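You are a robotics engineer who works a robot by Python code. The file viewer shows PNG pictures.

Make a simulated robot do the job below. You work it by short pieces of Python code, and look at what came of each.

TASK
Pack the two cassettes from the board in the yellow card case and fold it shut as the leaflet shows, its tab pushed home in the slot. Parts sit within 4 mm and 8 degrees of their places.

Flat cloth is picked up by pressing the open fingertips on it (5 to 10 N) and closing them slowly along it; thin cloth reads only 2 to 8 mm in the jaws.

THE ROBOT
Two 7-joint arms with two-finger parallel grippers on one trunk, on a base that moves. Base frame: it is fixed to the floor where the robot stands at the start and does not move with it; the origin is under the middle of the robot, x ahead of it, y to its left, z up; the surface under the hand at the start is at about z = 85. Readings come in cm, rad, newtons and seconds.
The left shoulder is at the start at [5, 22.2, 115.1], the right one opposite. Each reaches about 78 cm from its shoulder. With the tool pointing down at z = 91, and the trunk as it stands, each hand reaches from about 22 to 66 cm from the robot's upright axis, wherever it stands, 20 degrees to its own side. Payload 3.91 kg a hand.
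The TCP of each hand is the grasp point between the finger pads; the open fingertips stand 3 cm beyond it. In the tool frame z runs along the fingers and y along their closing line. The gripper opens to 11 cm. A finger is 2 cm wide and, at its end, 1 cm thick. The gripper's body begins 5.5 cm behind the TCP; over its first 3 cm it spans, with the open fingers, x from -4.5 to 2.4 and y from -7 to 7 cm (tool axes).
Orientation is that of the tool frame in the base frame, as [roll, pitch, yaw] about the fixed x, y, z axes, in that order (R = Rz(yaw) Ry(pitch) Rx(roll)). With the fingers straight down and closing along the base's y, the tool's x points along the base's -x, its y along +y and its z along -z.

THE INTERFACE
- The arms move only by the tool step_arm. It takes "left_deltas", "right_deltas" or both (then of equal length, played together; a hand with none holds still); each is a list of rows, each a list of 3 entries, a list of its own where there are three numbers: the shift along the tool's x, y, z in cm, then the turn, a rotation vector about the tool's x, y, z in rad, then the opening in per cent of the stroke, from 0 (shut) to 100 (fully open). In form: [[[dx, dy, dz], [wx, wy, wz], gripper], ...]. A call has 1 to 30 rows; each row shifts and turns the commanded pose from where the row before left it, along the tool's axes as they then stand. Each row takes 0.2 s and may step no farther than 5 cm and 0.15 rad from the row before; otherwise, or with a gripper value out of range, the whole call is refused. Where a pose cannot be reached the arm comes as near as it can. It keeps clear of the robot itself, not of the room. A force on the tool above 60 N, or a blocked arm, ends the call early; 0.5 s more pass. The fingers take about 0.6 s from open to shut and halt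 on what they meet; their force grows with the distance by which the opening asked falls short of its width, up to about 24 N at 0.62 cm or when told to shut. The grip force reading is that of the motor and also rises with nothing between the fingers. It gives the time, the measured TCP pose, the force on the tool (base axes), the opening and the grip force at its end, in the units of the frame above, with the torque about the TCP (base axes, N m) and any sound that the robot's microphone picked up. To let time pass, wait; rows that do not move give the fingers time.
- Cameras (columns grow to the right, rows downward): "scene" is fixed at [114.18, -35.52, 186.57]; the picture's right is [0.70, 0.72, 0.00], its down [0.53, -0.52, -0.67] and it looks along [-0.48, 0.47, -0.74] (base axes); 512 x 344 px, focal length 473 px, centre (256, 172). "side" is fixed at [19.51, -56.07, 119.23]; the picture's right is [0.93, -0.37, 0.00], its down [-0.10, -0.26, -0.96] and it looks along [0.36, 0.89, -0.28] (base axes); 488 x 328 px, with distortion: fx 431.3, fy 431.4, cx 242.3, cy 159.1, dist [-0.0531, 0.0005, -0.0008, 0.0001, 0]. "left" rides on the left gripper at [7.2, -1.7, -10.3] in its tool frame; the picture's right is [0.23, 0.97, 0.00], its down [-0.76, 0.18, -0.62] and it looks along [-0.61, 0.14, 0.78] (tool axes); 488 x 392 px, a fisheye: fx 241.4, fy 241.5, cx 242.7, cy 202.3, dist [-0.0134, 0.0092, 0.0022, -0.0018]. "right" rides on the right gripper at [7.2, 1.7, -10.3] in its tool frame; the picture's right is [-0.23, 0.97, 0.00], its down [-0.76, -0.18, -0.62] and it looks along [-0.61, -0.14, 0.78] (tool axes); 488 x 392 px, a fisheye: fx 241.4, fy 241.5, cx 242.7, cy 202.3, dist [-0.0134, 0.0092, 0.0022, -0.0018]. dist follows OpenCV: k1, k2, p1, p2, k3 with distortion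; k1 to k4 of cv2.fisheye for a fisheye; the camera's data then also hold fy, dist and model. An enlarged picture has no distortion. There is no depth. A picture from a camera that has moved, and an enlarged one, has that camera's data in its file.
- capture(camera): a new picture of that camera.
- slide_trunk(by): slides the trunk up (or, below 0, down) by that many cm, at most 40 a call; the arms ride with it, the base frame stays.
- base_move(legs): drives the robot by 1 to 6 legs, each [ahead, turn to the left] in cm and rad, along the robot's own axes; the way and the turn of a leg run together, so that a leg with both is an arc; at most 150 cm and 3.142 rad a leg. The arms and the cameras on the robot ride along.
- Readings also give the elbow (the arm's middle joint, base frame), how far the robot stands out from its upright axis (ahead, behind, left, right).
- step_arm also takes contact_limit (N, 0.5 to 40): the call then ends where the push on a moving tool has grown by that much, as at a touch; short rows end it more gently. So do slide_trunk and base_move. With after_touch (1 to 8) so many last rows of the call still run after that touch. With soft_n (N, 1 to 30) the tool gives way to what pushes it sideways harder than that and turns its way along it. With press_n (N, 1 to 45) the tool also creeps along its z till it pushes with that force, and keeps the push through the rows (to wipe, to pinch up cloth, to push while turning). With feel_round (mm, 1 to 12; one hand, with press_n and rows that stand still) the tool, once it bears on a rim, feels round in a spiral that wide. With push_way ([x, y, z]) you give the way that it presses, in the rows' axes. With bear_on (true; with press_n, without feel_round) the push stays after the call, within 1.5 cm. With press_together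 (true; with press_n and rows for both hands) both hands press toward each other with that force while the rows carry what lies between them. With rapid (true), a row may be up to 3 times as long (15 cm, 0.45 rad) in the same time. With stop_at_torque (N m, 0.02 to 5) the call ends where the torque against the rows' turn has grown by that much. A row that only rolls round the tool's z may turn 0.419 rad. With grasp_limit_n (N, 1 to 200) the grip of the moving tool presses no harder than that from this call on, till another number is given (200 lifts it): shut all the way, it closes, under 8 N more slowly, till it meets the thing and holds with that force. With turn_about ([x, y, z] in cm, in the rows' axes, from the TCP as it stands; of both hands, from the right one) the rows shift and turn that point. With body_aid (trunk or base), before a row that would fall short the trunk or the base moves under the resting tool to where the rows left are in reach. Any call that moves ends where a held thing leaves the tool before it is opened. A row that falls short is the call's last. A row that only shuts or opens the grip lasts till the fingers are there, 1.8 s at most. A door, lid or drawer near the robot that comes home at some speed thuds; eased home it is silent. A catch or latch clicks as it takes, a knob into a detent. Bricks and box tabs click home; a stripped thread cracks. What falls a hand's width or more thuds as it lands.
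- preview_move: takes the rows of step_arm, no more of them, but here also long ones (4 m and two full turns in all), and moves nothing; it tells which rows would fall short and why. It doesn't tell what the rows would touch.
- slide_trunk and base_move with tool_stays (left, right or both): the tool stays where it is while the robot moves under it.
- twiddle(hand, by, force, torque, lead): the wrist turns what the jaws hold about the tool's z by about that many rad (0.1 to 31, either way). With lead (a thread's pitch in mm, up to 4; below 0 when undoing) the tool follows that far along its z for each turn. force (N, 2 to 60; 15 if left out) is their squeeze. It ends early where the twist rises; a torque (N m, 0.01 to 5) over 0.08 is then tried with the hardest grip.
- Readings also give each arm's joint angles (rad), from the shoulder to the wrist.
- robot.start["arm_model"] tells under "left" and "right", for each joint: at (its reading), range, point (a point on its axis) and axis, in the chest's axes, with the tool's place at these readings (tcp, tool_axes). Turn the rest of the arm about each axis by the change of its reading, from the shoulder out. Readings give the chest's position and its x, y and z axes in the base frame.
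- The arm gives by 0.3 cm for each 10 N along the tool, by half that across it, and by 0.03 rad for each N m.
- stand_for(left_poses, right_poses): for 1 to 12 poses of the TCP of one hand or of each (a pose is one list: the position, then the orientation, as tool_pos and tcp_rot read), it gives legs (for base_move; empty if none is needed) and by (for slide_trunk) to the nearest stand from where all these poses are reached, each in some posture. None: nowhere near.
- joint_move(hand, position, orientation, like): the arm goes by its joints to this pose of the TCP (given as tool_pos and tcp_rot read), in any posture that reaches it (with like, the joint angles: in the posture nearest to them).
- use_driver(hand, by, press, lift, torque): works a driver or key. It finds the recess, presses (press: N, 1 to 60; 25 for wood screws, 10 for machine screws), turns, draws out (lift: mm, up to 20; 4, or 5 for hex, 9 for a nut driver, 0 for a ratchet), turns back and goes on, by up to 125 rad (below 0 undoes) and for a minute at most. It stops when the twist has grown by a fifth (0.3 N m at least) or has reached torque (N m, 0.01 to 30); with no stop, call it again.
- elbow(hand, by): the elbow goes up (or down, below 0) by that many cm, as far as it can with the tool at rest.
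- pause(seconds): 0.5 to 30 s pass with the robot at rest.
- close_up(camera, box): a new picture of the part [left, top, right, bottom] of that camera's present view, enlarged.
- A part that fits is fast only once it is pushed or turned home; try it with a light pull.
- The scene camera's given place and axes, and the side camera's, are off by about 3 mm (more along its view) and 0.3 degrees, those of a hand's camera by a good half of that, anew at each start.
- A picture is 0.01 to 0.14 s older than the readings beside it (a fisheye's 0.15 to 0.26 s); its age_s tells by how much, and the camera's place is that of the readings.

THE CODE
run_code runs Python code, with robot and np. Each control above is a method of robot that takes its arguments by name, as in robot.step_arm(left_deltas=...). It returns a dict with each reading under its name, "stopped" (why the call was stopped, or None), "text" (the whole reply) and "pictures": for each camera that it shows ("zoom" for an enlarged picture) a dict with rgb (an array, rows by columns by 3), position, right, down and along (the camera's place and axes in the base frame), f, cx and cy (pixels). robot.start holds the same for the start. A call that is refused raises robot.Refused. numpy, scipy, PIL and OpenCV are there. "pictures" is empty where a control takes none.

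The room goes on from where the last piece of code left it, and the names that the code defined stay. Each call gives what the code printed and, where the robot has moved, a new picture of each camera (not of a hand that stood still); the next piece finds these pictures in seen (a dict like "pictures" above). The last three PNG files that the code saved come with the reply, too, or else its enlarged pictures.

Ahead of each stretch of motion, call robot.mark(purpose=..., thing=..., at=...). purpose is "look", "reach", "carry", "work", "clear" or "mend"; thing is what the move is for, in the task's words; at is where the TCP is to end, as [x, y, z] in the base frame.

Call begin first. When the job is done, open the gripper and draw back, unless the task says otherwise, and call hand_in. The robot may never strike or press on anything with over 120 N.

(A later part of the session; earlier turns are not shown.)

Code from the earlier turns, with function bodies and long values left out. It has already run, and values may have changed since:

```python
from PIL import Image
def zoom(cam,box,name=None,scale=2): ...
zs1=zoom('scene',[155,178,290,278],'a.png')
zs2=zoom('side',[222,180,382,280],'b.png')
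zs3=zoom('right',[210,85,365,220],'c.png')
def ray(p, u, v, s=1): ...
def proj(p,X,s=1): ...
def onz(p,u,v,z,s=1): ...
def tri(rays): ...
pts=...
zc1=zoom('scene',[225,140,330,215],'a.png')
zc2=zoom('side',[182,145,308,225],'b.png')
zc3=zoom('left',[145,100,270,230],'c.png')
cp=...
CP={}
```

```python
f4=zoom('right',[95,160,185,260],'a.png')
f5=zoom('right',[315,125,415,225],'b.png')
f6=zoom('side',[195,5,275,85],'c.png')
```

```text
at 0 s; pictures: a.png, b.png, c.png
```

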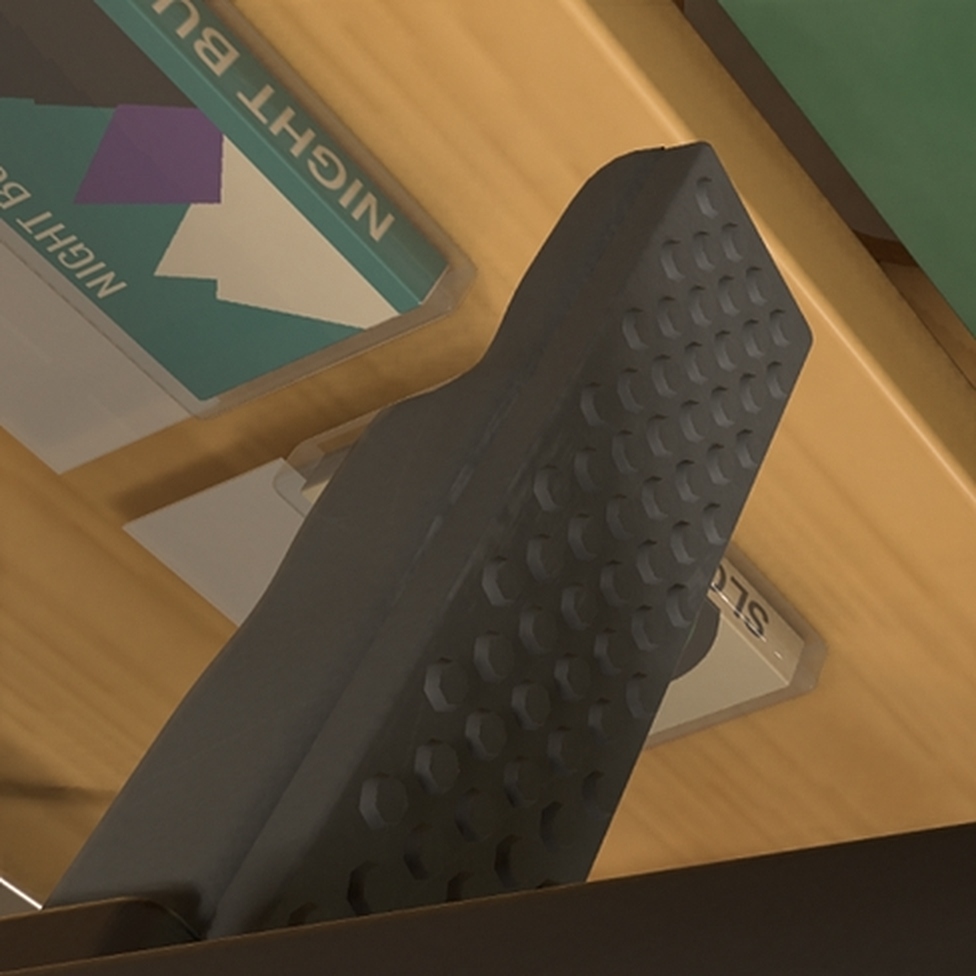

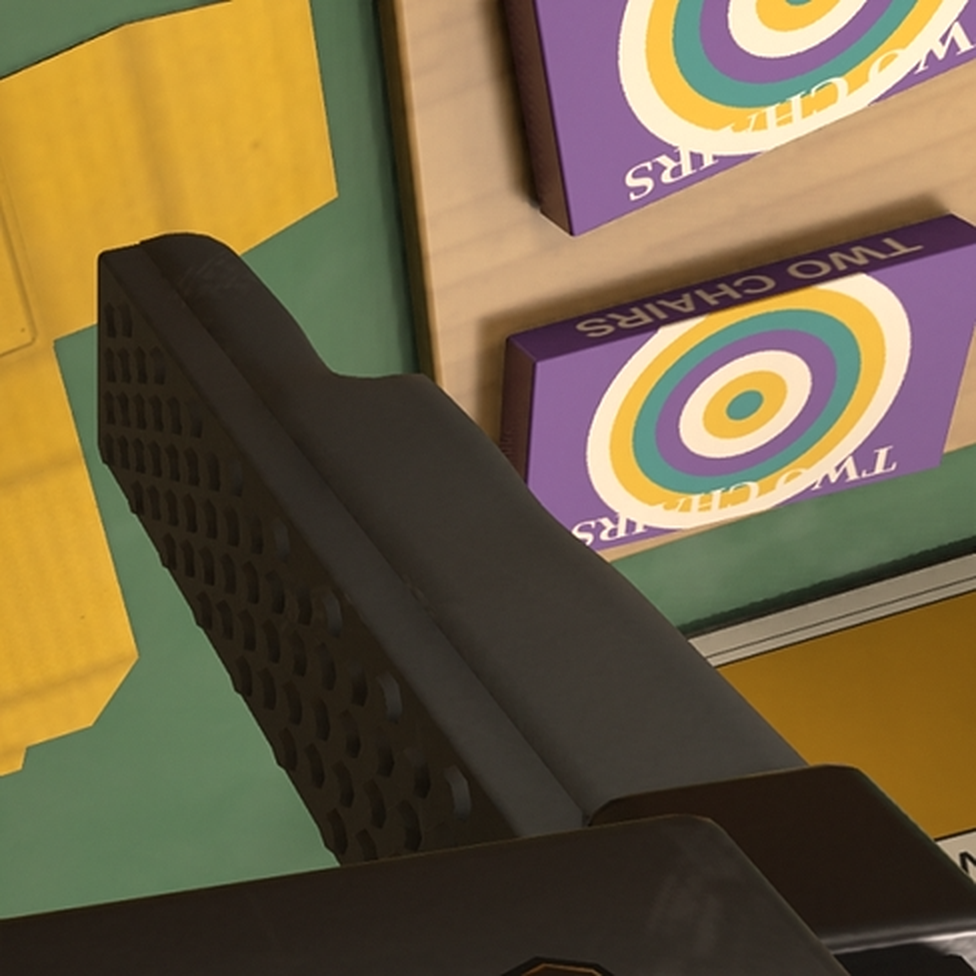

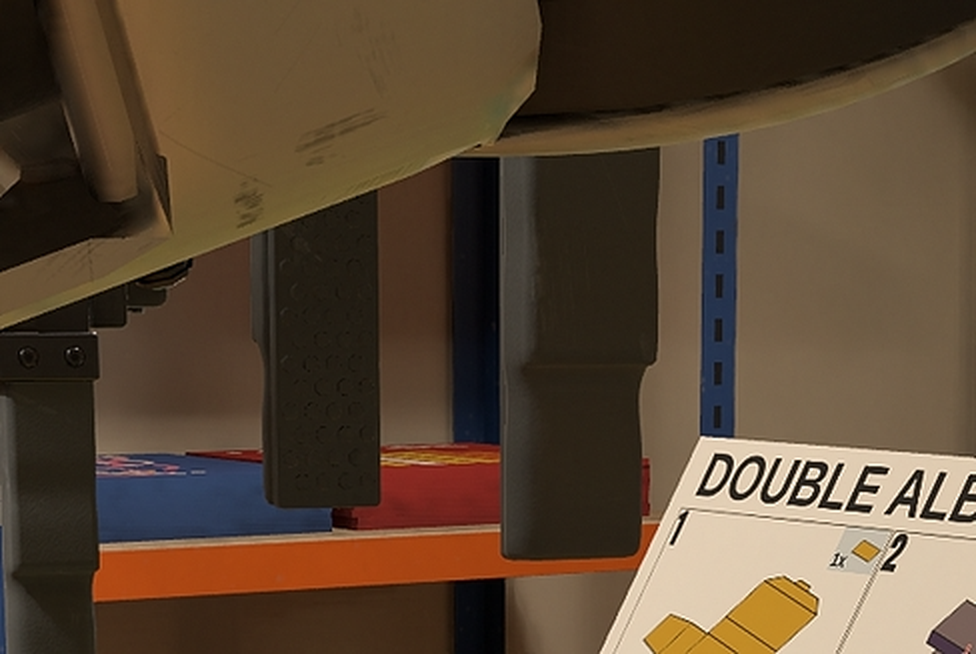

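```python
g1=zoom('scene',[20,120,240,300],'a.png')
g2=zoom('right',[120,0,330,150],'b.png')
g3=zoom('side',[60,130,330,328],'c.png')
S=robot.start['pictures']
for q in [(103,267),(304,68),(486,135),(381,343),(211,343)]:
    print(q,onz(S['scene'],*q,85.3))
for q in [(146,133),(380,33)]:
    print(q,onz(S['right'],*q,85.3))
for q in [(318,214),(385,249),(444,151)]:
    print('leaflet',q,onz(S['scene'],*q,85.3))
```

```text
(103, 267) [ 45.22 -20.71  85.3 ]
(304, 68) [24.72 75.1  85.3 ]
(486, 135) [87.3  89.72 85.3 ]
(381, 343) [103.61  12.54  85.3 ]
(211, 343) [ 77.9  -14.01  85.3 ]
(146, 133) [ 44.67 -19.91  85.3 ]
(380, 33) [34.07 26.88 85.3 ]
leaflet (318, 214) [71.13 29.19 85.3 ]
leaflet (385, 249) [90.04 32.98 85.3 ]
leaflet (444, 151) [81.96 74.21 85.3 ]
at 0 s; pictures: a.png, b.png, c.png
```

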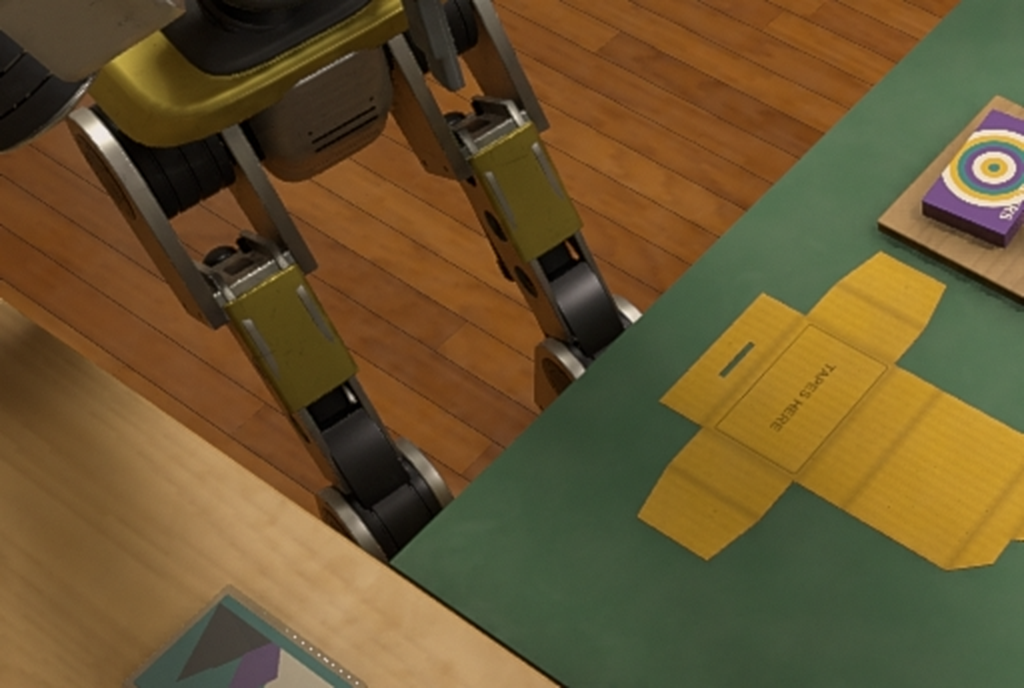

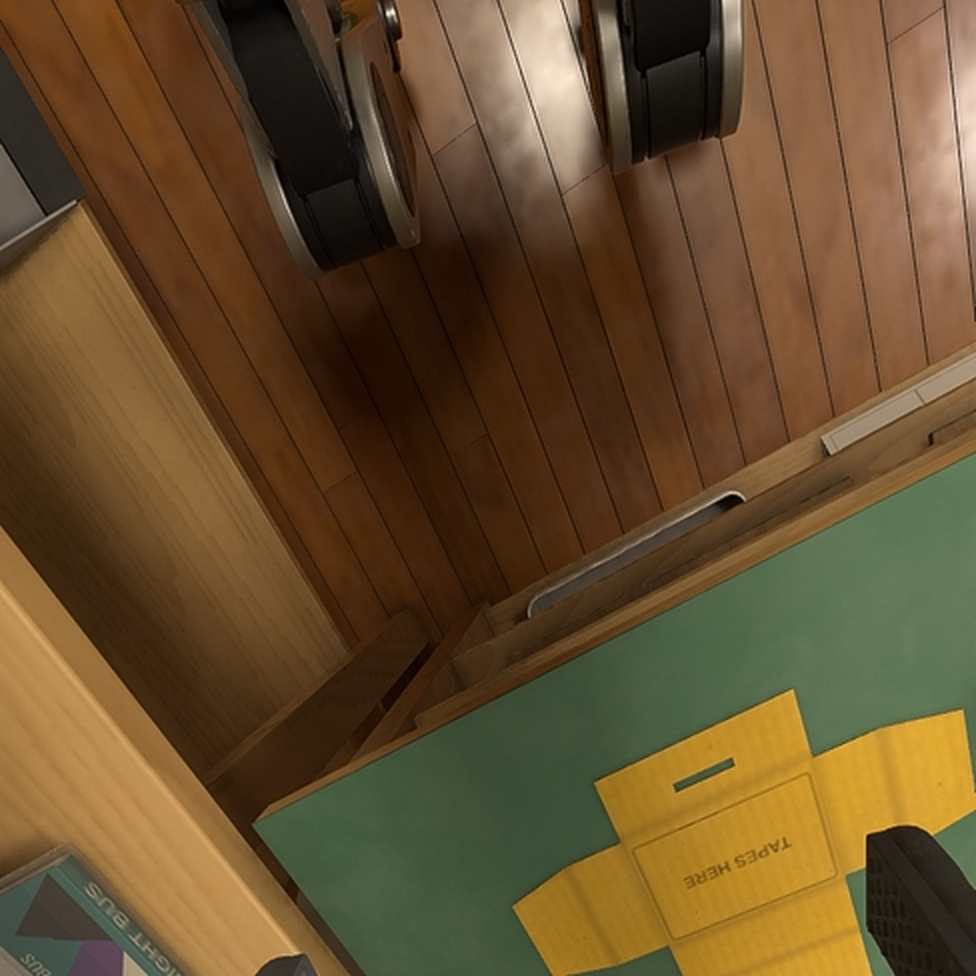

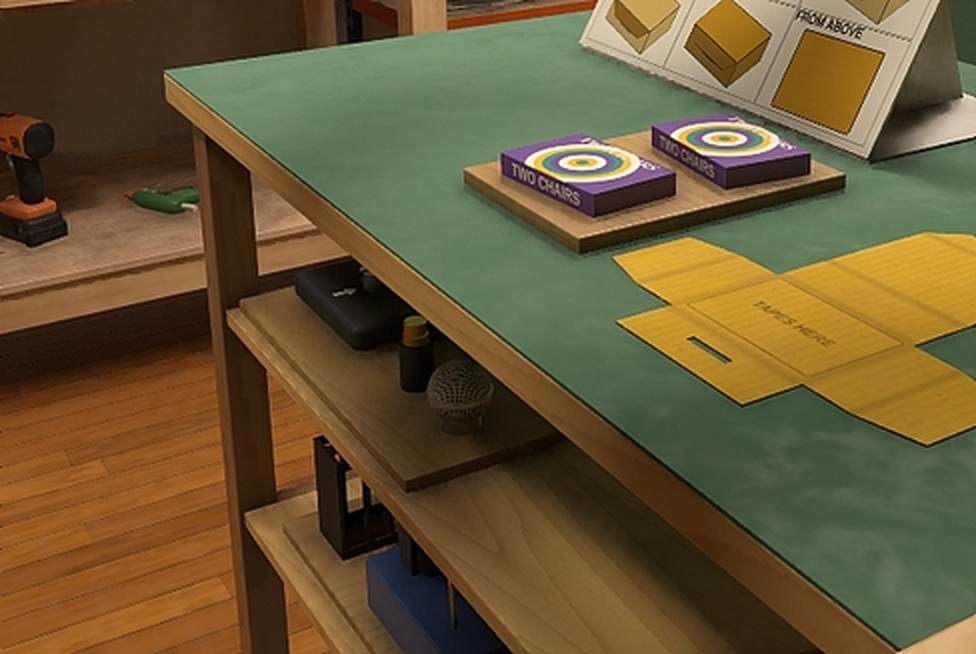

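```python
from scipy.spatial.transform import Rotation as Rot, Slerp
from scipy.optimize import least_squares
ang=np.radians(12.3)
U=np.array([np.cos(ang),np.sin(ang),0]); V=np.array([-np.sin(ang),np.cos(ang),0]); W=np.array([0,0,1.])
O=np.array([53.22,6.49,85.4])
def C(u,v,w): return O+u*U+v*V+w*W
def toC(X): X=np.array(X)-O; return np.array([X@U,X@V,X@W])
more={'outFL':[(441,181),(367,233),(570,332)],'outFR':[(266,372),(426,419),(266,463)],'outBR':[(411,457),(605,357),(334,618)],'outBL':[(581,261),(367,233),(617,511)]}
more['outFL'][1]=(199,284)
more.update({'LwF':[(490,107),(110,245),(686,259)],'RwF':[(184,438),(503,486),(156,494)],'RwB':[(342,545),(715,409),(243,661)],'tabrL':[(848,511),(779,176),(608,830)],'tabrR':[(802,572),(846,204),(541,852)]})
pts.update(more)
for k,v in pts.items():
    X,e=tri([ray(z,*q,s=2) for z,q in zip((zs1,zs2,zs3),v)])
    print(k,toC(X),toC(onz(zs1,*v[0],85.55,2))[:2],toC(onz(zs3,*v[2],85.55,2))[:2])
# side table edge
for z in (85,90,95,100,105):
    print(z,onz(S['scene'],0,198,z),onz(S['scene'],211,343,z),onz(S['side'],322,327,z),onz(S['side'],487,247,z),onz(g2,0,525,z,2),onz(g2,345,975,z,2))
def TR(z,x):
    z=np.array(z,float); z/=np.linalg.norm(z); x=np.array(x,float); x=x-z*(x@z); x/=np.linalg.norm(x)
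    return np.stack([x,np.cross(z,x),z],1)
def rpy(R): return list(Rot.from_matrix(R).as_euler('xyz'))
RN=TR(-W,-U); RLO=TR(-W,V); RRO=TR(-W,-V)
def P6(p,R): return [float(a) for a in list(p)+rpy(R)]
r=robot.stand_for(left_poses=[P6([49.5,29.2,90],RLO),P6([60.7,30.4,90],RLO),P6(C(0,0,3.3),RLO)],right_poses=[P6(C(20,0,3),RN),P6(C(-9,0,3),RN),P6(C(0,-9,3),RRO)])
print(r['text'])
```

```text
frontL [-7.67  5.65  0.22] [-7.54  5.46] [-7.58  5.65]
frontR [-7.7  -5.69  0.2 ] [-7.58 -5.99] [-7.62 -5.65]
baseFL [-3.89  5.71  0.18] [-3.68  5.46] [-3.76  5.65]
baseFR [-3.83 -5.71  0.16] [-3.68 -5.98] [-3.8 -5.7]
baseBL [3.88 5.73 0.17] [4.08 5.5 ] [3.85 5.69]
baseBR [ 3.85 -5.71  0.16] [ 4.01 -5.97] [ 3.78 -5.67]
LflapF [-2.88 13.4   0.26] [-2.75 13.29] [-2.78 13.36]
LflapB [ 2.9  13.41  0.23] [ 3.08 13.26] [ 2.93 13.35]
RflapF [ -2.92 -13.46   0.13] [ -2.8  -13.77] [ -2.91 -13.38]
RflapB [  2.9  -13.45   0.08] [  3.08 -13.76] [  2.82 -13.4 ]
lidL [15.99  5.63  0.15] [16.2   5.45] [15.88  5.5 ]
lidR [15.99 -5.64  0.04] [16.22 -5.94] [15.75 -5.65]
lipL [18.14  3.71  0.15] [18.34  3.5 ] [18.02  3.61]
lipR [18.16 -3.7   0.11] [18.37 -3.94] [17.97 -3.76]
tabL [19.05  1.05  0.15] [19.24  0.84] [18.9   0.97]
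tabR [19.05 -1.1   0.1 ] [19.26 -1.34] [18.88 -1.17]
slot1 [-5.72  1.74  0.25] [-5.58  1.52] [-5.65  1.74]
slot2 [-5.23  1.7   0.26] [-5.13  1.52] [-5.18  1.72]
slot3 [-5.77 -1.71  0.17] [-5.57 -2.  ] [-5.72 -1.72]
slot4 [-5.24 -1.75  0.19] [-5.1  -1.98] [-5.19 -1.75]
outFL [-3.15  5.35  0.24] [-3.06  5.22] [-3.08  5.34]
outFR [-3.19 -5.34  0.17] [-3.03 -5.66] [-3.2  -5.28]
outBR [ 3.56 -5.36  0.15] [ 3.8  -5.64] [ 3.48 -5.39]
outBL [3.61 5.3  0.24] [3.81 5.09] [3.75 5.21]
LwF [-3.79  9.3   0.27] [-3.7   9.31] [-3.73  9.2 ]
RwF [-3.85 -9.26  0.14] [-3.68 -9.62] [-3.81 -9.21]
RwB [ 3.81 -9.42  0.08] [ 4.02 -9.99] [ 3.74 -9.23]
tabrL [18.21  1.46  0.12] [18.4   1.29] [18.04  1.36]
tabrR [18.19 -1.5   0.1 ] [18.4  -1.77] [18.01 -1.54]
85 [  6.49 -29.35  85.  ] [ 77.79 -13.94  85.  ] [ 45.1  -18.33  85.  ] [ 82.17 -11.27  85.  ] [ 29.38 -24.83  85.  ] [ 55.8  -19.64  85.  ]
90 [ 11.79 -29.66  90.  ] [ 79.58 -15.01  90.  ] [ 41.36 -23.84  90.  ] [ 73.02 -17.81  90.  ] [ 29.81 -21.65  90.  ] [ 53.13 -17.07  90.  ]
95 [ 17.09 -29.96  95.  ] [ 81.37 -16.07  95.  ] [ 37.62 -29.36  95.  ] [ 63.86 -24.36  95.  ] [ 30.24 -18.47  95.  ] [ 50.45 -14.5   95.  ]
100 [ 22.39 -30.26 100.  ] [ 83.17 -17.13 100.  ] [ 33.89 -34.87 100.  ] [ 54.71 -30.9  100.  ] [ 30.67 -15.29 100.  ] [ 47.78 -11.93 100.  ]
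105 [ 27.7  -30.57 105.  ] [ 84.96 -18.19 105.  ] [ 30.15 -40.38 105.  ] [ 45.56 -37.45 105.  ] [ 31.11 -12.11 105.  ] [ 45.1   -9.36 105.  ]
legs: None
by: None
at 0 s; pictures: scene, side
```

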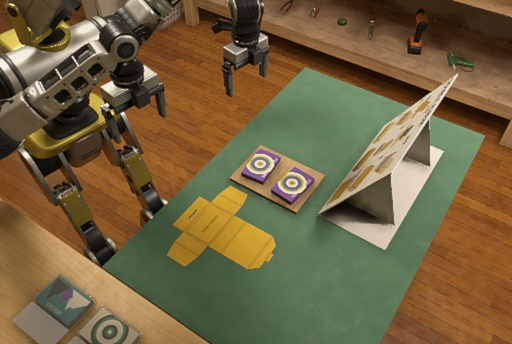

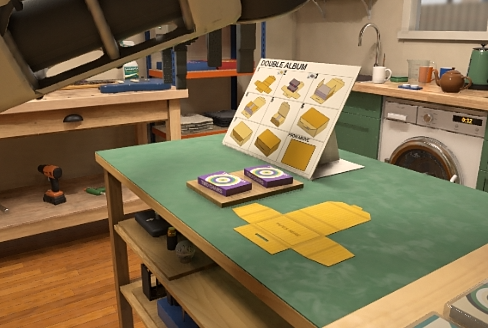

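```python
for nm,kw in [('L',dict(left_poses=[P6([49.5,29.2,90],RLO),P6([60.7,30.4,90],RLO),P6(C(0,0,3.3),RLO)])),
 ('LA',dict(left_poses=[P6([49.5,29.2,90],RLO)])),
 ('LB',dict(left_poses=[P6([60.7,30.4,90],RLO)])),
 ('L0',dict(left_poses=[P6(C(0,0,3.3),RLO)])),
 ('Rtab',dict(right_poses=[P6(C(20,0,3),RN)])),
 ('Rfront',dict(right_poses=[P6(C(-9,0,3),RN)])),
 ('Rside',dict(right_poses=[P6(C(0,-9,3),RRO)])),
 ('Rall',dict(right_poses=[P6(C(20,0,3),RN),P6(C(-9,0,3),RN),P6(C(0,-9,3),RRO)]))]:
    print(nm,robot.stand_for(**kw)['text'].replace('\n',' '))
AM=robot.start['arm_model']
def FK(side,q,chest,Rc):
    m=AM[side]; R=np.eye(3); t=np.zeros(3); P=[]
    for i in range(7):
        a=np.array(m['axis'][i]); a=a/np.linalg.norm(a); p=np.array(m['point'][i])
        P.append(R@p+t)
        Ri=Rot.from_rotvec(a*(q[i]-m['at'][i])).as_matrix()
        t=R@(p-Ri@p)+t; R=R@Ri
    tcp=R@np.array(m['tcp'])+t; Rt=R@np.array(m['tool_axes']).T
    return chest+Rc@tcp,Rc@Rt,[chest+Rc@p for p in P]
def IK(side,p,R,q0,chest,Rc):
    rg=np.array(AM[side]['range'])
    def f(q):
        a,b,_=FK(side,q,chest,Rc)
        return np.concatenate([a-p,20*Rot.from_matrix(b@R.T).as_rotvec(),0.05*(q-q0)])
    s=least_squares(f,np.clip(q0,rg[:,0]+.051,rg[:,1]-.051),bounds=(rg[:,0]+.05,rg[:,1]-.05))
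    return s.x,np.linalg.norm(s.fun[:6])
st=robot.start
for s in('left','right'):
    print(FK(s,st[s+'_joint angles'],np.array(st['chest position']),np.eye(3))[0],st[s+'_tool_pos'])
Rc=Rot.from_euler('z',ang).as_matrix()
for d in (12,15):
    chest=np.array([d*np.cos(ang*.6),d*np.sin(ang*.6),115.18])
    for s,p,R in [('left',[49.5,29.2,90],RLO),('left',[60.7,30.4,90],RLO),('left',C(0,0,3.3),RLO),('left',C(0,0,3.3),RRO),('right',C(20,0,3),RN),('right',C(-9,0,3),RN),('right',C(0,-9,3),RRO),('right',C(0,-9,3),RLO)]:
        q,e=IK(s,np.array(p),R,np.array(st[s+'_joint angles']),chest,Rc)
        print(d,s,np.array(p),q,round(e,2),FK(s,q,chest,Rc)[2][3])
```

```text
L legs: [[7.5, 0.0], [0.0, -0.262]] by: 0.0
LA legs: [] by: 0.0
LB legs: [[7.5, 0.0], [0.0, -0.262]] by: 0.0
L0 legs: [[7.5, 0.0]] by: 0.0
Rtab legs: [[0.0, 0.785], [10.61, 0.0], [0.0, 0.262]] by: 0.0
Rfront legs: [[0.0, -1.571], [-7.5, 0.0], [0.0, 1.571]] by: 0.0
Rside legs: [[0.0, 0.785], [10.61, 0.0], [0.0, -0.785]] by: 0.0
Rall legs: [[0.0, 1.107], [16.77, 0.0], [0.0, -0.583]] by: 0.0
[ 40.24  33.06 111.52] [40.23, 33.07, 111.38]
[ 40.4    0.41 117.31] [40.28, 0.45, 117.15]
12 left [49.5 29.2 90. ] [-1.1   2.52  0.74  1.87  1.82 -0.96 -0.56] 0.35 [ 30.93  45.16 125.12]
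12 left [60.7 30.4 90. ] [-1.1   2.52  0.74  1.64  1.95 -0.85 -0.81] 6.3 [ 30.93  45.17 125.11]
12 left [53.22  6.49 88.7 ] [-1.1   2.52  0.92  2.13  1.68 -0.69 -0.2 ] 15.15 [ 30.98  44.97 125.43]
12 left [53.22  6.49 88.7 ] [-1.1   2.52  0.92  2.13  1.68 -0.69  2.94] 15.15 [ 30.98  44.97 125.43]
12 right [72.76 10.75 88.4 ] [ 1.43 -0.24 -1.55  0.14 -1.64  1.42 -2.76] 0.82 [ 47.07  -4.23 111.26]
12 right [44.43  4.57 88.4 ] [ 1.35  0.43 -1.63  2.05 -1.82  1.53 -1.51] 0.0 [ 50.33 -23.64 108.94]
12 right [55.14 -2.3  88.4 ] [ 2.08  0.31 -2.52  2.06 -1.71  0.71 -2.95] 5.11 [ 48.42 -21.49 127.83]
12 right [55.14 -2.3  88.4 ] [ 1.28  0.66 -1.47  1.85 -1.81  1.56 -0.39] 0.0 [ 48.27 -30.34 108.29]
15 left [49.5 29.2 90. ] [-1.06  2.49  0.7   1.99  1.77 -0.94 -0.48] 0.0 [ 33.03  46.02 125.73]
15 left [60.7 30.4 90. ] [-1.1   2.52  0.74  1.7   1.92 -0.88 -0.76] 4.59 [ 33.9   45.55 125.12]
15 left [53.22  6.49 88.7 ] [-1.1   2.52  0.93  2.18  1.66 -0.7  -0.14] 14.34 [ 33.96  45.35 125.44]
15 left [53.22  6.49 88.7 ] [-1.1   2.52  0.93  2.17  1.69 -0.7   2.95] 14.35 [ 33.96  45.35 125.43]
15 right [72.76 10.75 88.4 ] [ 1.43 -0.03 -1.59  0.61 -1.64  1.45 -2.5 ] 0.0 [ 52.57  -9.56 111.03]
15 right [44.43  4.57 88.4 ] [ 1.33  0.42 -1.64  2.14 -1.84  1.55 -1.41] 0.0 [ 53.25 -22.9  108.45]
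15 right [55.14 -2.3  88.4 ] [ 2.1   0.31 -2.52  2.13 -1.68  0.71 -2.95] 3.97 [ 51.12 -21.19 128.38]
15 right [55.14 -2.3  88.4 ] [ 1.25  0.69 -1.47  1.97 -1.83  1.57 -0.3 ] 0.0 [ 50.73 -30.84 107.82]
at 0 s; pictures: scene, side
```

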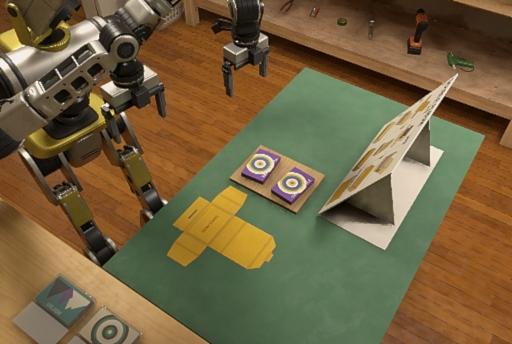

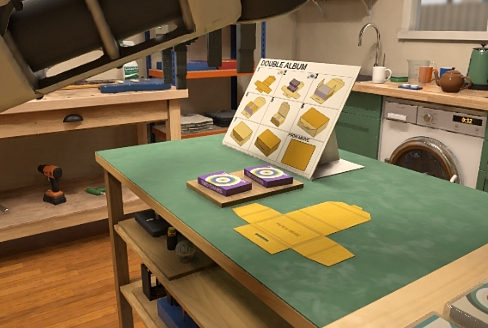

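```python
def IKs(side,p,R,chest,Rc,psi,q0=None):
    # psi: elbow swivel, 0 = straight down, 90 deg = outward level
    sg=1 if side=='left' else -1
    sh=chest+Rc@np.array([5,22.22*sg,0]); wr=np.array(p)-19*R[:,2]
    d=wr-sh; L=np.linalg.norm(d); n=d/L
    a=-W-n*(-W@n); a/=np.linalg.norm(a); b=np.cross(n,a)*sg
    e=np.cos(psi)*a+np.sin(psi)*b; m=np.cross(n,e)
    if q0 is None: q0=np.array([0.8,0.4,-1.0 ,1.4,1.2*sg,-1.5*sg,0])
    def f(q):
        A,B,P=FK(side,q,chest,Rc)
        ee=P[3]-sh; ee=ee-n*(ee@n); 
        return np.concatenate([A-p,20*Rot.from_matrix(B@R.T).as_rotvec(),[10*np.arctan2(ee@m,ee@e)]])
    s=least_squares(f,q0)
    q=(s.x+np.pi)%(2*np.pi)-np.pi
    rg=np.array(AM[side]['range'])
    return q,np.linalg.norm(s.fun),min((q-rg[:,0]).min(),(rg[:,1]-q).min()),FK(side,q,chest,Rc)[2][3]
def tilt(R,axis,deg): return Rot.from_rotvec(np.array(axis)*np.radians(deg)).as_matrix()@R
poses=[('left','A',[49.5,29.2,90],RLO),('left','B',[60.7,30.4,90],RLO),('left','base',C(0,0,3.3),RLO),('left','hold',C(0,4,6),tilt(RLO,U,-40)),
('right','tab',C(19.5,0,3),RN),('right','front',C(-9,0,3),RN),('right','side',C(0,-9,3),RRO),('right','hold',C(0,-4,6),tilt(RRO,U,40)),('right','lip',C(-8,0,5),tilt(RN,V,-35))]
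for d,zc in ((14,115.18),):
    chest=np.array([d*np.cos(ang*.6),d*np.sin(ang*.6),zc])
    for s,nm,p,R in poses:
        for psi in (30,55,80):
            q,e,mg,el=IKs(s,np.array(p),R,chest,Rc,np.radians(psi))
            print(d,zc,s,nm,psi,q,round(e,2),'margin',round(mg,2),el)
```

```text
14 115.18 left A 30 [ 0.55  0.38 -0.4   1.95  0.68 -2.24 -0.92] 0.0 margin -0.24 [27.66 37.98 92.28]
14 115.18 left A 55 [ 0.78  0.67 -0.77  1.95  1.06 -1.96 -0.65] 0.0 margin 0.05 [27.84 45.42 98.93]
14 115.18 left A 80 [ 1.2   0.85 -1.33  1.95  1.33 -1.62 -0.51] 0.0 margin 0.39 [ 28.91  49.42 108.01]
14 115.18 left B 30 [ 0.84  0.26 -0.48  1.4   0.59 -2.05 -1.1 ] 0.0 margin -0.04 [34.94 35.9  97.17]
14 115.18 left B 55 [ 1.03  0.47 -0.89  1.4   1.01 -1.85 -0.89] 0.0 margin 0.16 [ 34.91  41.45 102.18]
14 115.18 left B 80 [ 1.32  0.59 -1.38  1.4   1.35 -1.58 -0.78] 0.0 margin 0.42 [ 35.45  44.41 109.04]
14 115.18 left base 30 [ 0.76 -0.08 -0.87  1.59  0.61 -2.1  -0.49] 0.0 margin -0.09 [35.67 25.35 94.66]
14 115.18 left base 55 [ 1.02  0.08 -1.19  1.59  1.01 -1.87 -0.25] 0.0 margin 0.14 [ 39.17  30.6  100.29]
14 115.18 left base 80 [ 1.32  0.14 -1.53  1.59  1.33 -1.58 -0.13] 0.0 margin 0.43 [ 41.74  32.98 107.99]
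14 115.18 left hold 30 [ 0.54  0.28 -0.59  1.92  1.09 -1.61 -0.62] 0.0 margin 0.39 [28.43 35.09 91.27]
14 115.18 left hold 55 [ 0.81  0.53 -0.96  1.92  1.32 -1.28 -0.49] 0.0 margin 0.6 [30.55 42.24 97.72]
14 115.18 left hold 80 [ 1.2   0.66 -1.44  1.92  1.54 -0.92 -0.43] 0.0 margin 0.6 [ 33.05  45.87 106.55]
14 115.18 right tab 30 [ 1.2  -0.18 -0.63  0.54 -2.62  1.67 -2.68] 0.0 margin 0.22 [ 49.22  -6.69 106.23]
14 115.18 right tab 55 [ 1.29 -0.1  -1.04  0.54 -2.19  1.59 -2.59] 0.0 margin 0.3 [ 50.38  -8.16 107.92]
14 115.18 right tab 80 [ 1.39 -0.06 -1.45  0.54 -1.78  1.49 -2.54] 0.0 margin 0.34 [ 51.15  -8.82 110.22]
14 115.18 right front 30 [ 0.55  0.16 -0.88  2.11 -2.47  2.25 -1.91] 0.0 margin -0.24 [ 40.26 -18.46  90.51]
14 115.18 right front 55 [ 0.88  0.35 -1.19  2.11 -2.11  1.96 -1.62] 0.0 margin 0.05 [ 47.23 -22.38  97.46]
14 115.18 right front 80 [ 1.27  0.42 -1.57  2.11 -1.87  1.61 -1.46] 0.0 margin 0.4 [ 51.82 -23.33 106.96]
14 115.18 right side 30 [ 0.57  0.28 -0.57  1.93 -2.49  2.2   2.38] 0.0 margin -0.19 [ 41.55 -22.36  91.7 ]
14 115.18 right side 55 [ 0.83  0.54 -0.94  1.93 -2.12  1.93  2.66] 0.0 margin 0.08 [ 46.21 -28.19  98.26]
14 115.18 right side 80 [ 1.23  0.68 -1.43  1.93 -1.85  1.6   2.8 ] 0.0 margin 0.2 [ 49.71 -30.66 107.23]
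14 115.18 right hold 30 [ 0.44  0.4  -0.38  1.97 -1.95  1.71  2.39] 0.0 margin 0.3 [ 39.01 -26.51  90.89]
14 115.18 right hold 55 [ 0.67  0.7  -0.75  1.97 -1.72  1.35  2.49] 0.0 margin 0.52 [ 42.75 -33.17  97.47]
14 115.18 right hold 80 [ 1.1   0.88 -1.32  1.97 -1.49  0.98  2.5 ] 0.0 margin 0.5 [ 46.12 -36.22 106.46]
14 115.18 right lip 30 [ 0.44  0.22 -1.12  2.37  3.07  2.09 -2.04] 0.0 margin -0.21 [ 37.44 -20.65  88.88]
14 115.18 right lip 55 [ 0.83  0.34 -1.41  2.37 -2.84  2.05 -1.58] 0.0 margin -0.04 [ 46.16 -22.14  96.07]
14 115.18 right lip 80 [ 1.25  0.34 -1.74  2.37 -2.53  1.86 -1.18] 0.0 margin 0.14 [ 51.78 -20.86 105.91]
at 0 s; pictures: none, as the robot has not moved
```

```python
robot.mark(purpose="reach",thing="cassettes and card case",at=[47.2,42.5,111.4])
st=robot.base_move(legs=[[15,0.215]])
print(st['text'])
```

```text
time: 5.8
left_tool_pos: [46.01, 40.75, 111.38]
left_tcp_rot: [-3.14, -0.001, -2.962]
left_force: [-0.1, -0.2, 0.4]
left_moment: [0.04, 0.0, 0.01]
left_finger_gap: 10.99
left_finger_force: 0.1
left_joint angles: [-0.414, 2.218, 0.548, 1.785, 2.154, -1.491, 0.499]
left_elbow: [18.43, 48.19, 131.64]
right_tool_pos: [51.94, 8.64, 117.16]
right_tcp_rot: [-3.141, 0.001, -2.96]
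right_force: [-0.4, -0.3, -0.8]
right_moment: [0.0, 0.0, -0.01]
right_finger_gap: 11.05
right_finger_force: 0.1
right_joint angles: [1.88, 0.161, -1.255, 1.424, -1.3, 1.962, -1.775]
right_elbow: [49.32, -17.55, 124.84]
trunk travel left (down, up): [-39.3, 9.0]
robot x, y, heading: [12.22, 0.94, 0.173]
stands out: [44.8, 29.3, 52.7, 31.7]
chest position: [12.27, 1.14, 115.15]
chest axes: [[0.984, 0.178, 0.0], [-0.178, 0.984, 0.0], [0.0, 0.0, 1.0]]
stops so far: 1
stopped in leg 1: the robot was blocked (the scanner: something stands in the base's way); the commanded pose is now the measured one
at 6 s; pictures: scene, right, left, side
```

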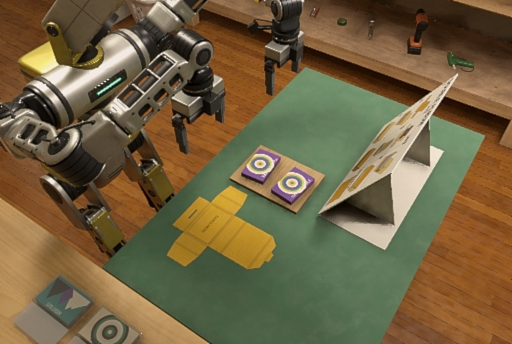

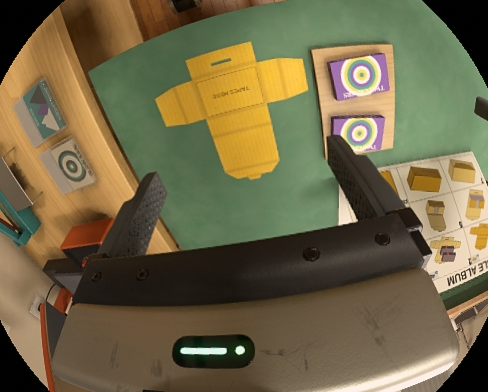

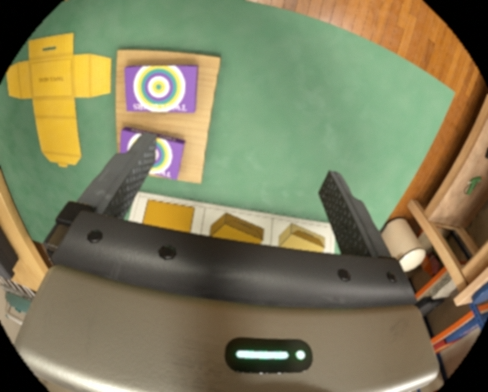

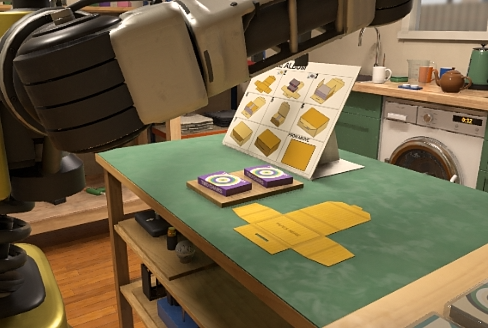

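```python
def pose(st,s): return np.array(st[s+'_tool_pos'],float),Rot.from_euler('xyz',st[s+'_tcp_rot']).as_matrix()
def tag(p,cam): p['cam']=cam; return p
for p,c in ((zs1,'scene'),(zs2,'side'),(zs3,'right'),(zc1,'scene'),(zc2,'side'),(zc3,'left'),(f4,'right'),(f5,'right')): tag(p,c)
def zoom(cam,box,name=None,scale=2):
    r=robot.close_up(camera=cam, box=[int(round(b)) for b in box])
    p=dict(r['pictures']['zoom']); p['cam']=cam
    if name:
        im=Image.fromarray(p['rgb'])
        im=im.resize((im.width*scale,im.height*scale),Image.LANCZOS)
        im.save(name)
    return p
h1=zoom('right',[148,32,315,188],'a.png')
h2=zoom('right',[300,35,410,165],'b.png')
h3=zoom('left',[108,42,230,190],'c.png')
h4=zoom('left',[2,28,120,172])
lf1=zoom('left',[75,125,175,225]); lf2=zoom('left',[300,160,395,260])
st_h=st
print(st['text'][:10])
```

```text
time: 5.8
at 6 s; pictures: a.png, b.png, c.png
```

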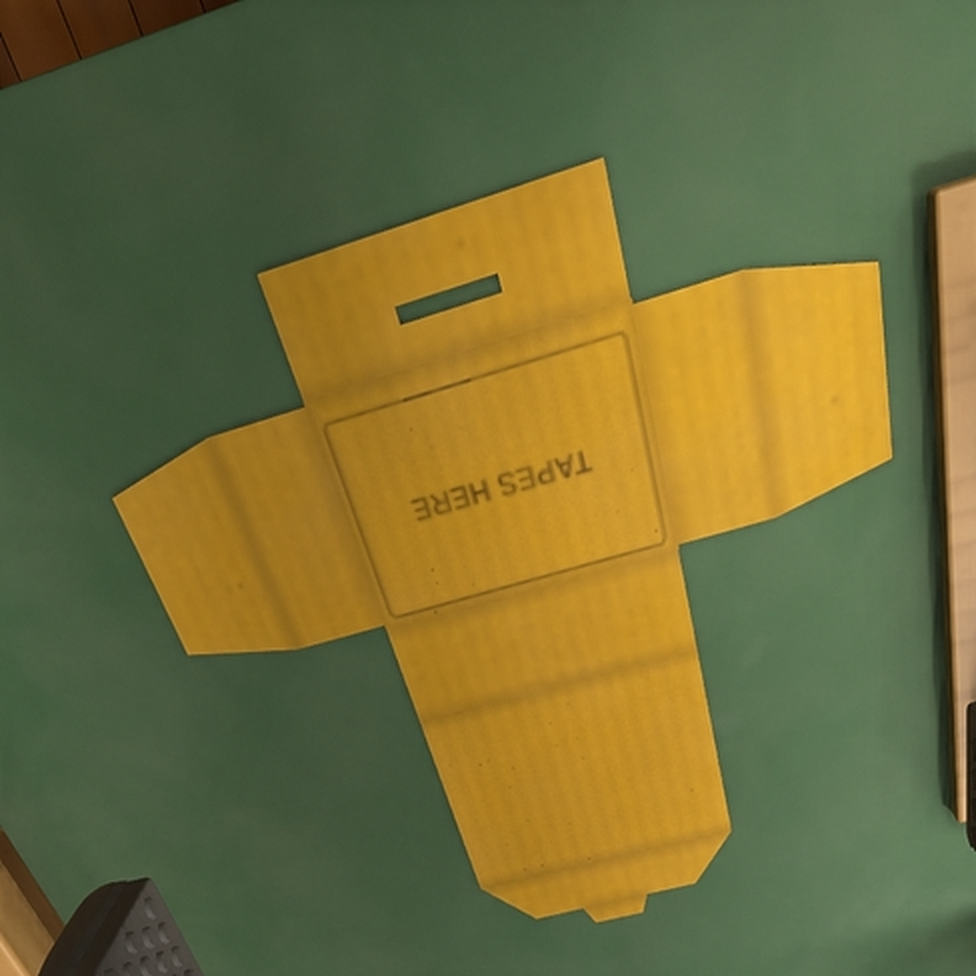

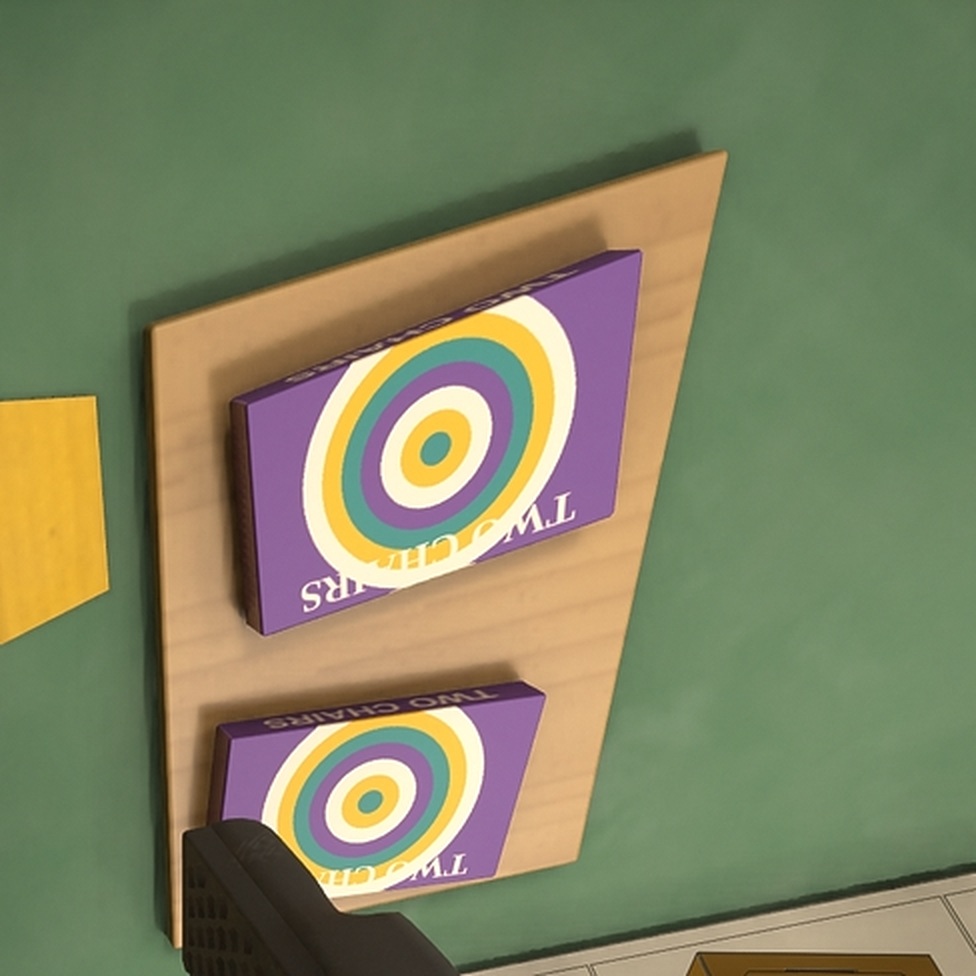

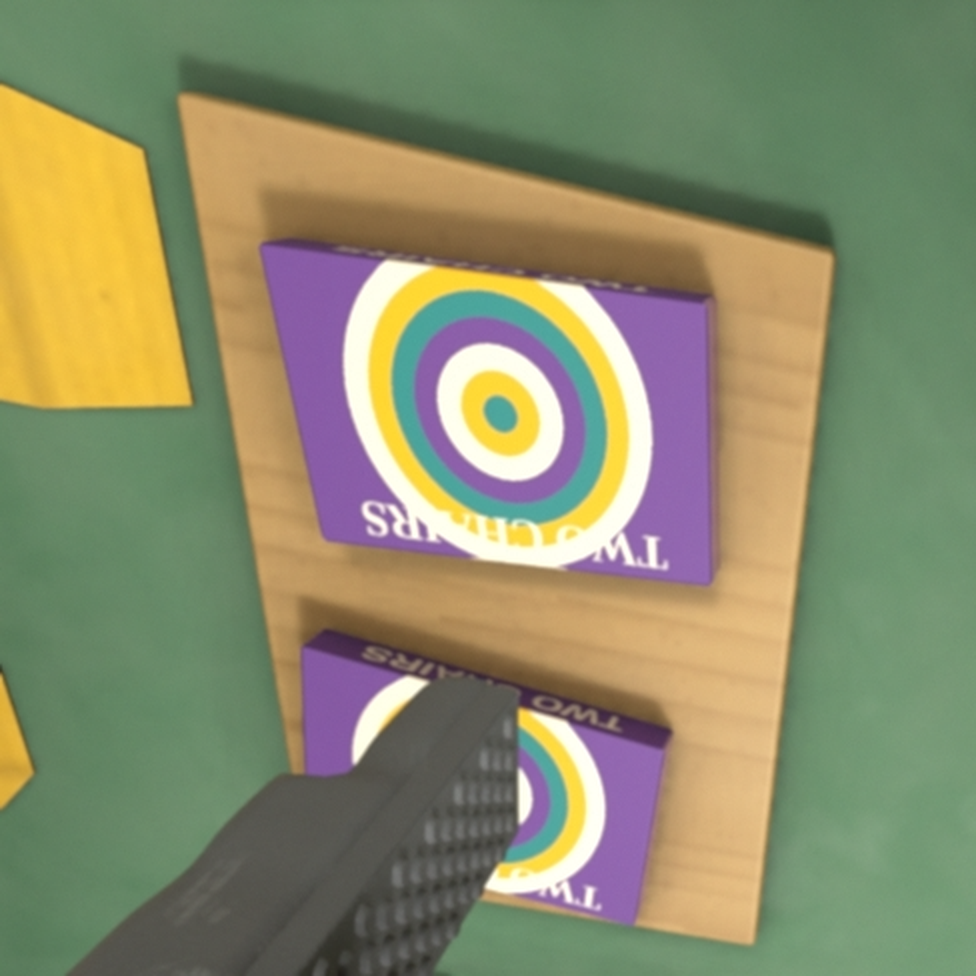

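```python
from scipy.ndimage import map_coordinates
CAL={c:np.zeros(6) for c in('scene','side','left','right')}
def cal(p,d=None,extra=None):
    d=CAL[p['cam']] if d is None else d
    if extra is not None: d=d+extra
    Rm=np.stack([p['right'],p['down'],p['along']],1)
    u_,_,vt=np.linalg.svd(Rm); Rm=u_@vt
    R2=Rm@Rot.from_rotvec(d[3:]).as_matrix()
    q=dict(p); q['position']=np.array(p['position'])+Rm@d[:3]; q['right'],q['down'],q['along']=R2.T
    return q
sn=['a','b','fr','sw','sf','fh','lid','lip','lh','tab','th','tr','s0','s1','sh','bl']
sh0=np.array([3.86,5.71,7.68,9.3,13.43,2.9,15.99,18.16,3.7,19.05,1.07,1.48,5.24,5.74,1.73,5.65])
def cardpts(s):
    a,b,fr,sw,sf,fh,lid,lip,lh,tab,th,tr,s0,s1,sh,bl=s
    return dict(frontL=(-fr,bl),frontR=(-fr,-bl),baseFL=(-a,b),baseFR=(-a,-b),baseBL=(a,b),baseBR=(a,-b),LflapF=(-fh,sf),LflapB=(fh,sf),RflapF=(-fh,-sf),RflapB=(fh,-sf),
      lidL=(lid,bl),lidR=(lid,-bl),lipL=(lip,lh),lipR=(lip,-lh),tabL=(tab,th),tabR=(tab,-th),tabrL=(lip,tr),tabrR=(lip,-tr),slot1=(-s1,sh),slot2=(-s0,sh),slot3=(-s1,-sh),slot4=(-s0,-sh),
      LwF=(-a,sw),LwB=(a,sw),RwF=(-a,-sw),RwB=(a,-sw))
outline=['frontL','baseFL','LwF','LflapF','LflapB','LwB','baseBL','lidL','lipL','tabrL','tabL','tabR','tabrR','lipR','lidR','baseBR','RwB','RflapB','RflapF','RwF','baseFR','frontR']
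cedges=[(outline[i],outline[(i+1)%len(outline)]) for i in range(len(outline))]+[('slot1','slot3'),('slot4','slot2'),('slot2','slot1'),('slot3','slot4')]
def place(pp,uv): 
    c,s=np.cos(pp[2]),np.sin(pp[2]); return np.array([pp[0]+c*uv[0]-s*uv[1],pp[1]+s*uv[0]+c*uv[1],pp[3]])
def edge_samples(img,a,b,n=8,rad=5,minstep=40):
    out=[]; d=b-a; L=np.linalg.norm(d)
    if L<4: return out
    d/=L; nn=np.array([-d[1],d[0]]); ts=np.arange(-rad,rad+.01,.25)
    for f in np.linspace(0.2,0.8,n):
        c=a+f*L*d; q=c[None]+ts[:,None]*nn
        if q.min()<1 or q[:,0].max()>img.shape[1]-2 or q[:,1].max()>img.shape[0]-2: continue
        v=map_coordinates(img,[q[:,1],q[:,0]],order=1); g=np.abs(np.convolve(v,[1,1,1,0,-1,-1,-1],'same')); g[:4]=0; g[-4:]=0
        i=g.argmax()
        if g[i]/3<minstep or i<5 or i>len(ts)-6: continue
        w=g[i-3:i+4]; out.append(c+nn*(ts[i-3:i+4]@w/w.sum()))
    return out
cardviews=[zs1,zs2,zs3,h1,h4]
casobs=[]
for k,v in cp.items():
    if k[0] in 'AB':
        for z,q in zip((zc1,zc2,zc3),v): casobs.append((z,k,q))
for k,q in dict(A_FL=(641,251),A_FR=(248,405),A_BL=(611,517),A_BR=(265,635),A_c=(436,448),B_FL=(546,696),B_FR=(231,738),B_BL=(495,877),B_c=(371,802)).items(): casobs.append((h2,k,q))
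for k,q in dict(A_FL=(706,305),A_FR=(260,245),A_BL=(709,585),A_BR=(325,540),A_c=(500,413),B_FL=(664,751),B_FR=(302,646),B_BL=(633,925)).items(): casobs.append((h3,k,q))
def caspt(k,x):
    pp=np.array([*x[20:23],x[26]]) if k[0]=='A' else np.array([*x[23:26],x[26]])
    if k[2:]=='c': return place(pp,(x[29],0))
    return place(pp,((-1 if k[2]=='F' else 1)*x[27],(1 if k[3]=='L' else -1)*x[28]))
x=np.concatenate([[53.22,6.49,ang,85.55],sh0,[49.48,29.25,np.radians(16.9),60.66,30.44,np.radians(5.9),88.33,3.43,5.37,-.35],np.zeros(24)])
cams=['scene','side','left','right']
def getcal(x): return {c:x[30+6*i:36+6*i] for i,c in enumerate(cams)}
extra_res=[]
def BA(x,its=(6,3,2.5)):
    views=list({id(z):z for z in cardviews+[o[0] for o in casobs]}.values())
    keys=sorted({tuple(np.round(z['position'],2)) for z in views if z['cam'] in('left','right')})
    def ex(z,x):
        k=tuple(np.round(z['position'],2))
        return x[54+6*keys.index(k):60+6*keys.index(k)] if k in keys else None
    x=np.concatenate([x[:54],np.zeros(6*len(keys))])
    for rad in its:
        obs=[]; cc=getcal(x); P=cardpts(x[4:20])
        for z in cardviews:
            zc=cal(z,cc[z['cam']],ex(z,x)); img=z['rgb'][...,0].astype(float)
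            for a,b in cedges:
                ab=proj(zc,[place(x[:4],P[a]),place(x[:4],P[b])])
                s=edge_samples(img,ab[0],ab[1],n=6,rad=rad if 'slot' not in a else 2.5,minstep=25)
                if s: obs.append((z,a,b,np.array(s)))
        def f(x):
            cc=getcal(x); P=cardpts(x[4:20]); r=[]; names=list(P); PP=np.array([place(x[:4],P[n]) for n in names])
            zc={id(z):cal(z,cc[z['cam']],ex(z,x)) for z in views}
            pr={id(z):dict(zip(names,proj(zc[id(z)],PP))) for z in cardviews}
            for z,a,b,s in obs:
                A=pr[id(z)][a]; B=pr[id(z)][b]; d=(B-A)/np.linalg.norm(B-A)
                r.append(((s-A)@np.array([-d[1],d[0]]))/0.6)
            for z,k,q in casobs: r.append((proj(zc[id(z)],caspt(k,x),2)[0]-q)/1.5)
            for c in cams:
                k=1 if c in('scene','side') else .55
                r.append(cc[c]/(k*np.array([.2,.2,.35,.0035,.0035,.0035])))
            r.append(x[54:]/np.tile([.04,.04,.04,.0007,.0007,.0007],len(keys)))
            for g in extra_res: r.append(np.atleast_1d(g(x,cc)))
            return np.concatenate(r)
        s=least_squares(f,x,loss='soft_l1',f_scale=2,x_scale='jac',max_nfev=15); x=s.x
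    sd=np.sqrt(np.diag(np.linalg.inv(s.jac.T@s.jac)))
    print('rms',np.sqrt(np.mean(s.fun**2)))
    print('card',x[:2],np.degrees(x[2]),x[3],sd[:4]); print(dict(zip(sn,np.round(x[4:20],2).tolist())))
    print('A',x[20:22],np.degrees(x[22]),'B',x[23:25],np.degrees(x[25]),'z,size',x[26:30],sd[20:30])
    for c,v in getcal(x).items(): print(c,v[:3],np.degrees(v[3:]))
    return x
x=BA(x)
def show(p,name,s=2):
    im=Image.fromarray(p['rgb']); im.resize((im.width*s,im.height*s),Image.LANCZOS).save(name)
show(lf1,'a.png'); show(lf2,'b.png')
```

```text
rms 0.3281562690224215
card [53.4   6.49] 12.140971073134914 85.36420506600221 [0.1  0.08 0.   0.14]
{'a': 3.83, 'b': 5.7, 'fr': 7.71, 'sw': 9.33, 'sf': 13.54, 'fh': 2.93, 'lid': 16.0, 'lip': 18.21, 'lh': 3.7, 'tab': 19.11, 'th': 1.11, 'tr': 1.5, 's0': 5.23, 's1': 5.74, 'sh': 1.74, 'bl': 5.71}
A [49.7  29.27] 16.730458718338404 B [60.92 30.43] 5.56830274383969 z,size [88.05  3.45  5.39 -0.36] [0.1  0.08 0.   0.11 0.09 0.   0.14 0.01 0.01 0.02]
scene [-0.09  0.15  0.36] [0.04 0.13 0.14]
side [ 0.19  0.21 -0.07] [-0.1   0.14 -0.04]
left [ 0.01  0.09 -0.04] [ 0.12 -0.02  0.01]
right [ 0.04 -0.02 -0.29] [-0.16 -0.   -0.15]
at 6 s; pictures: a.png, b.png
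```

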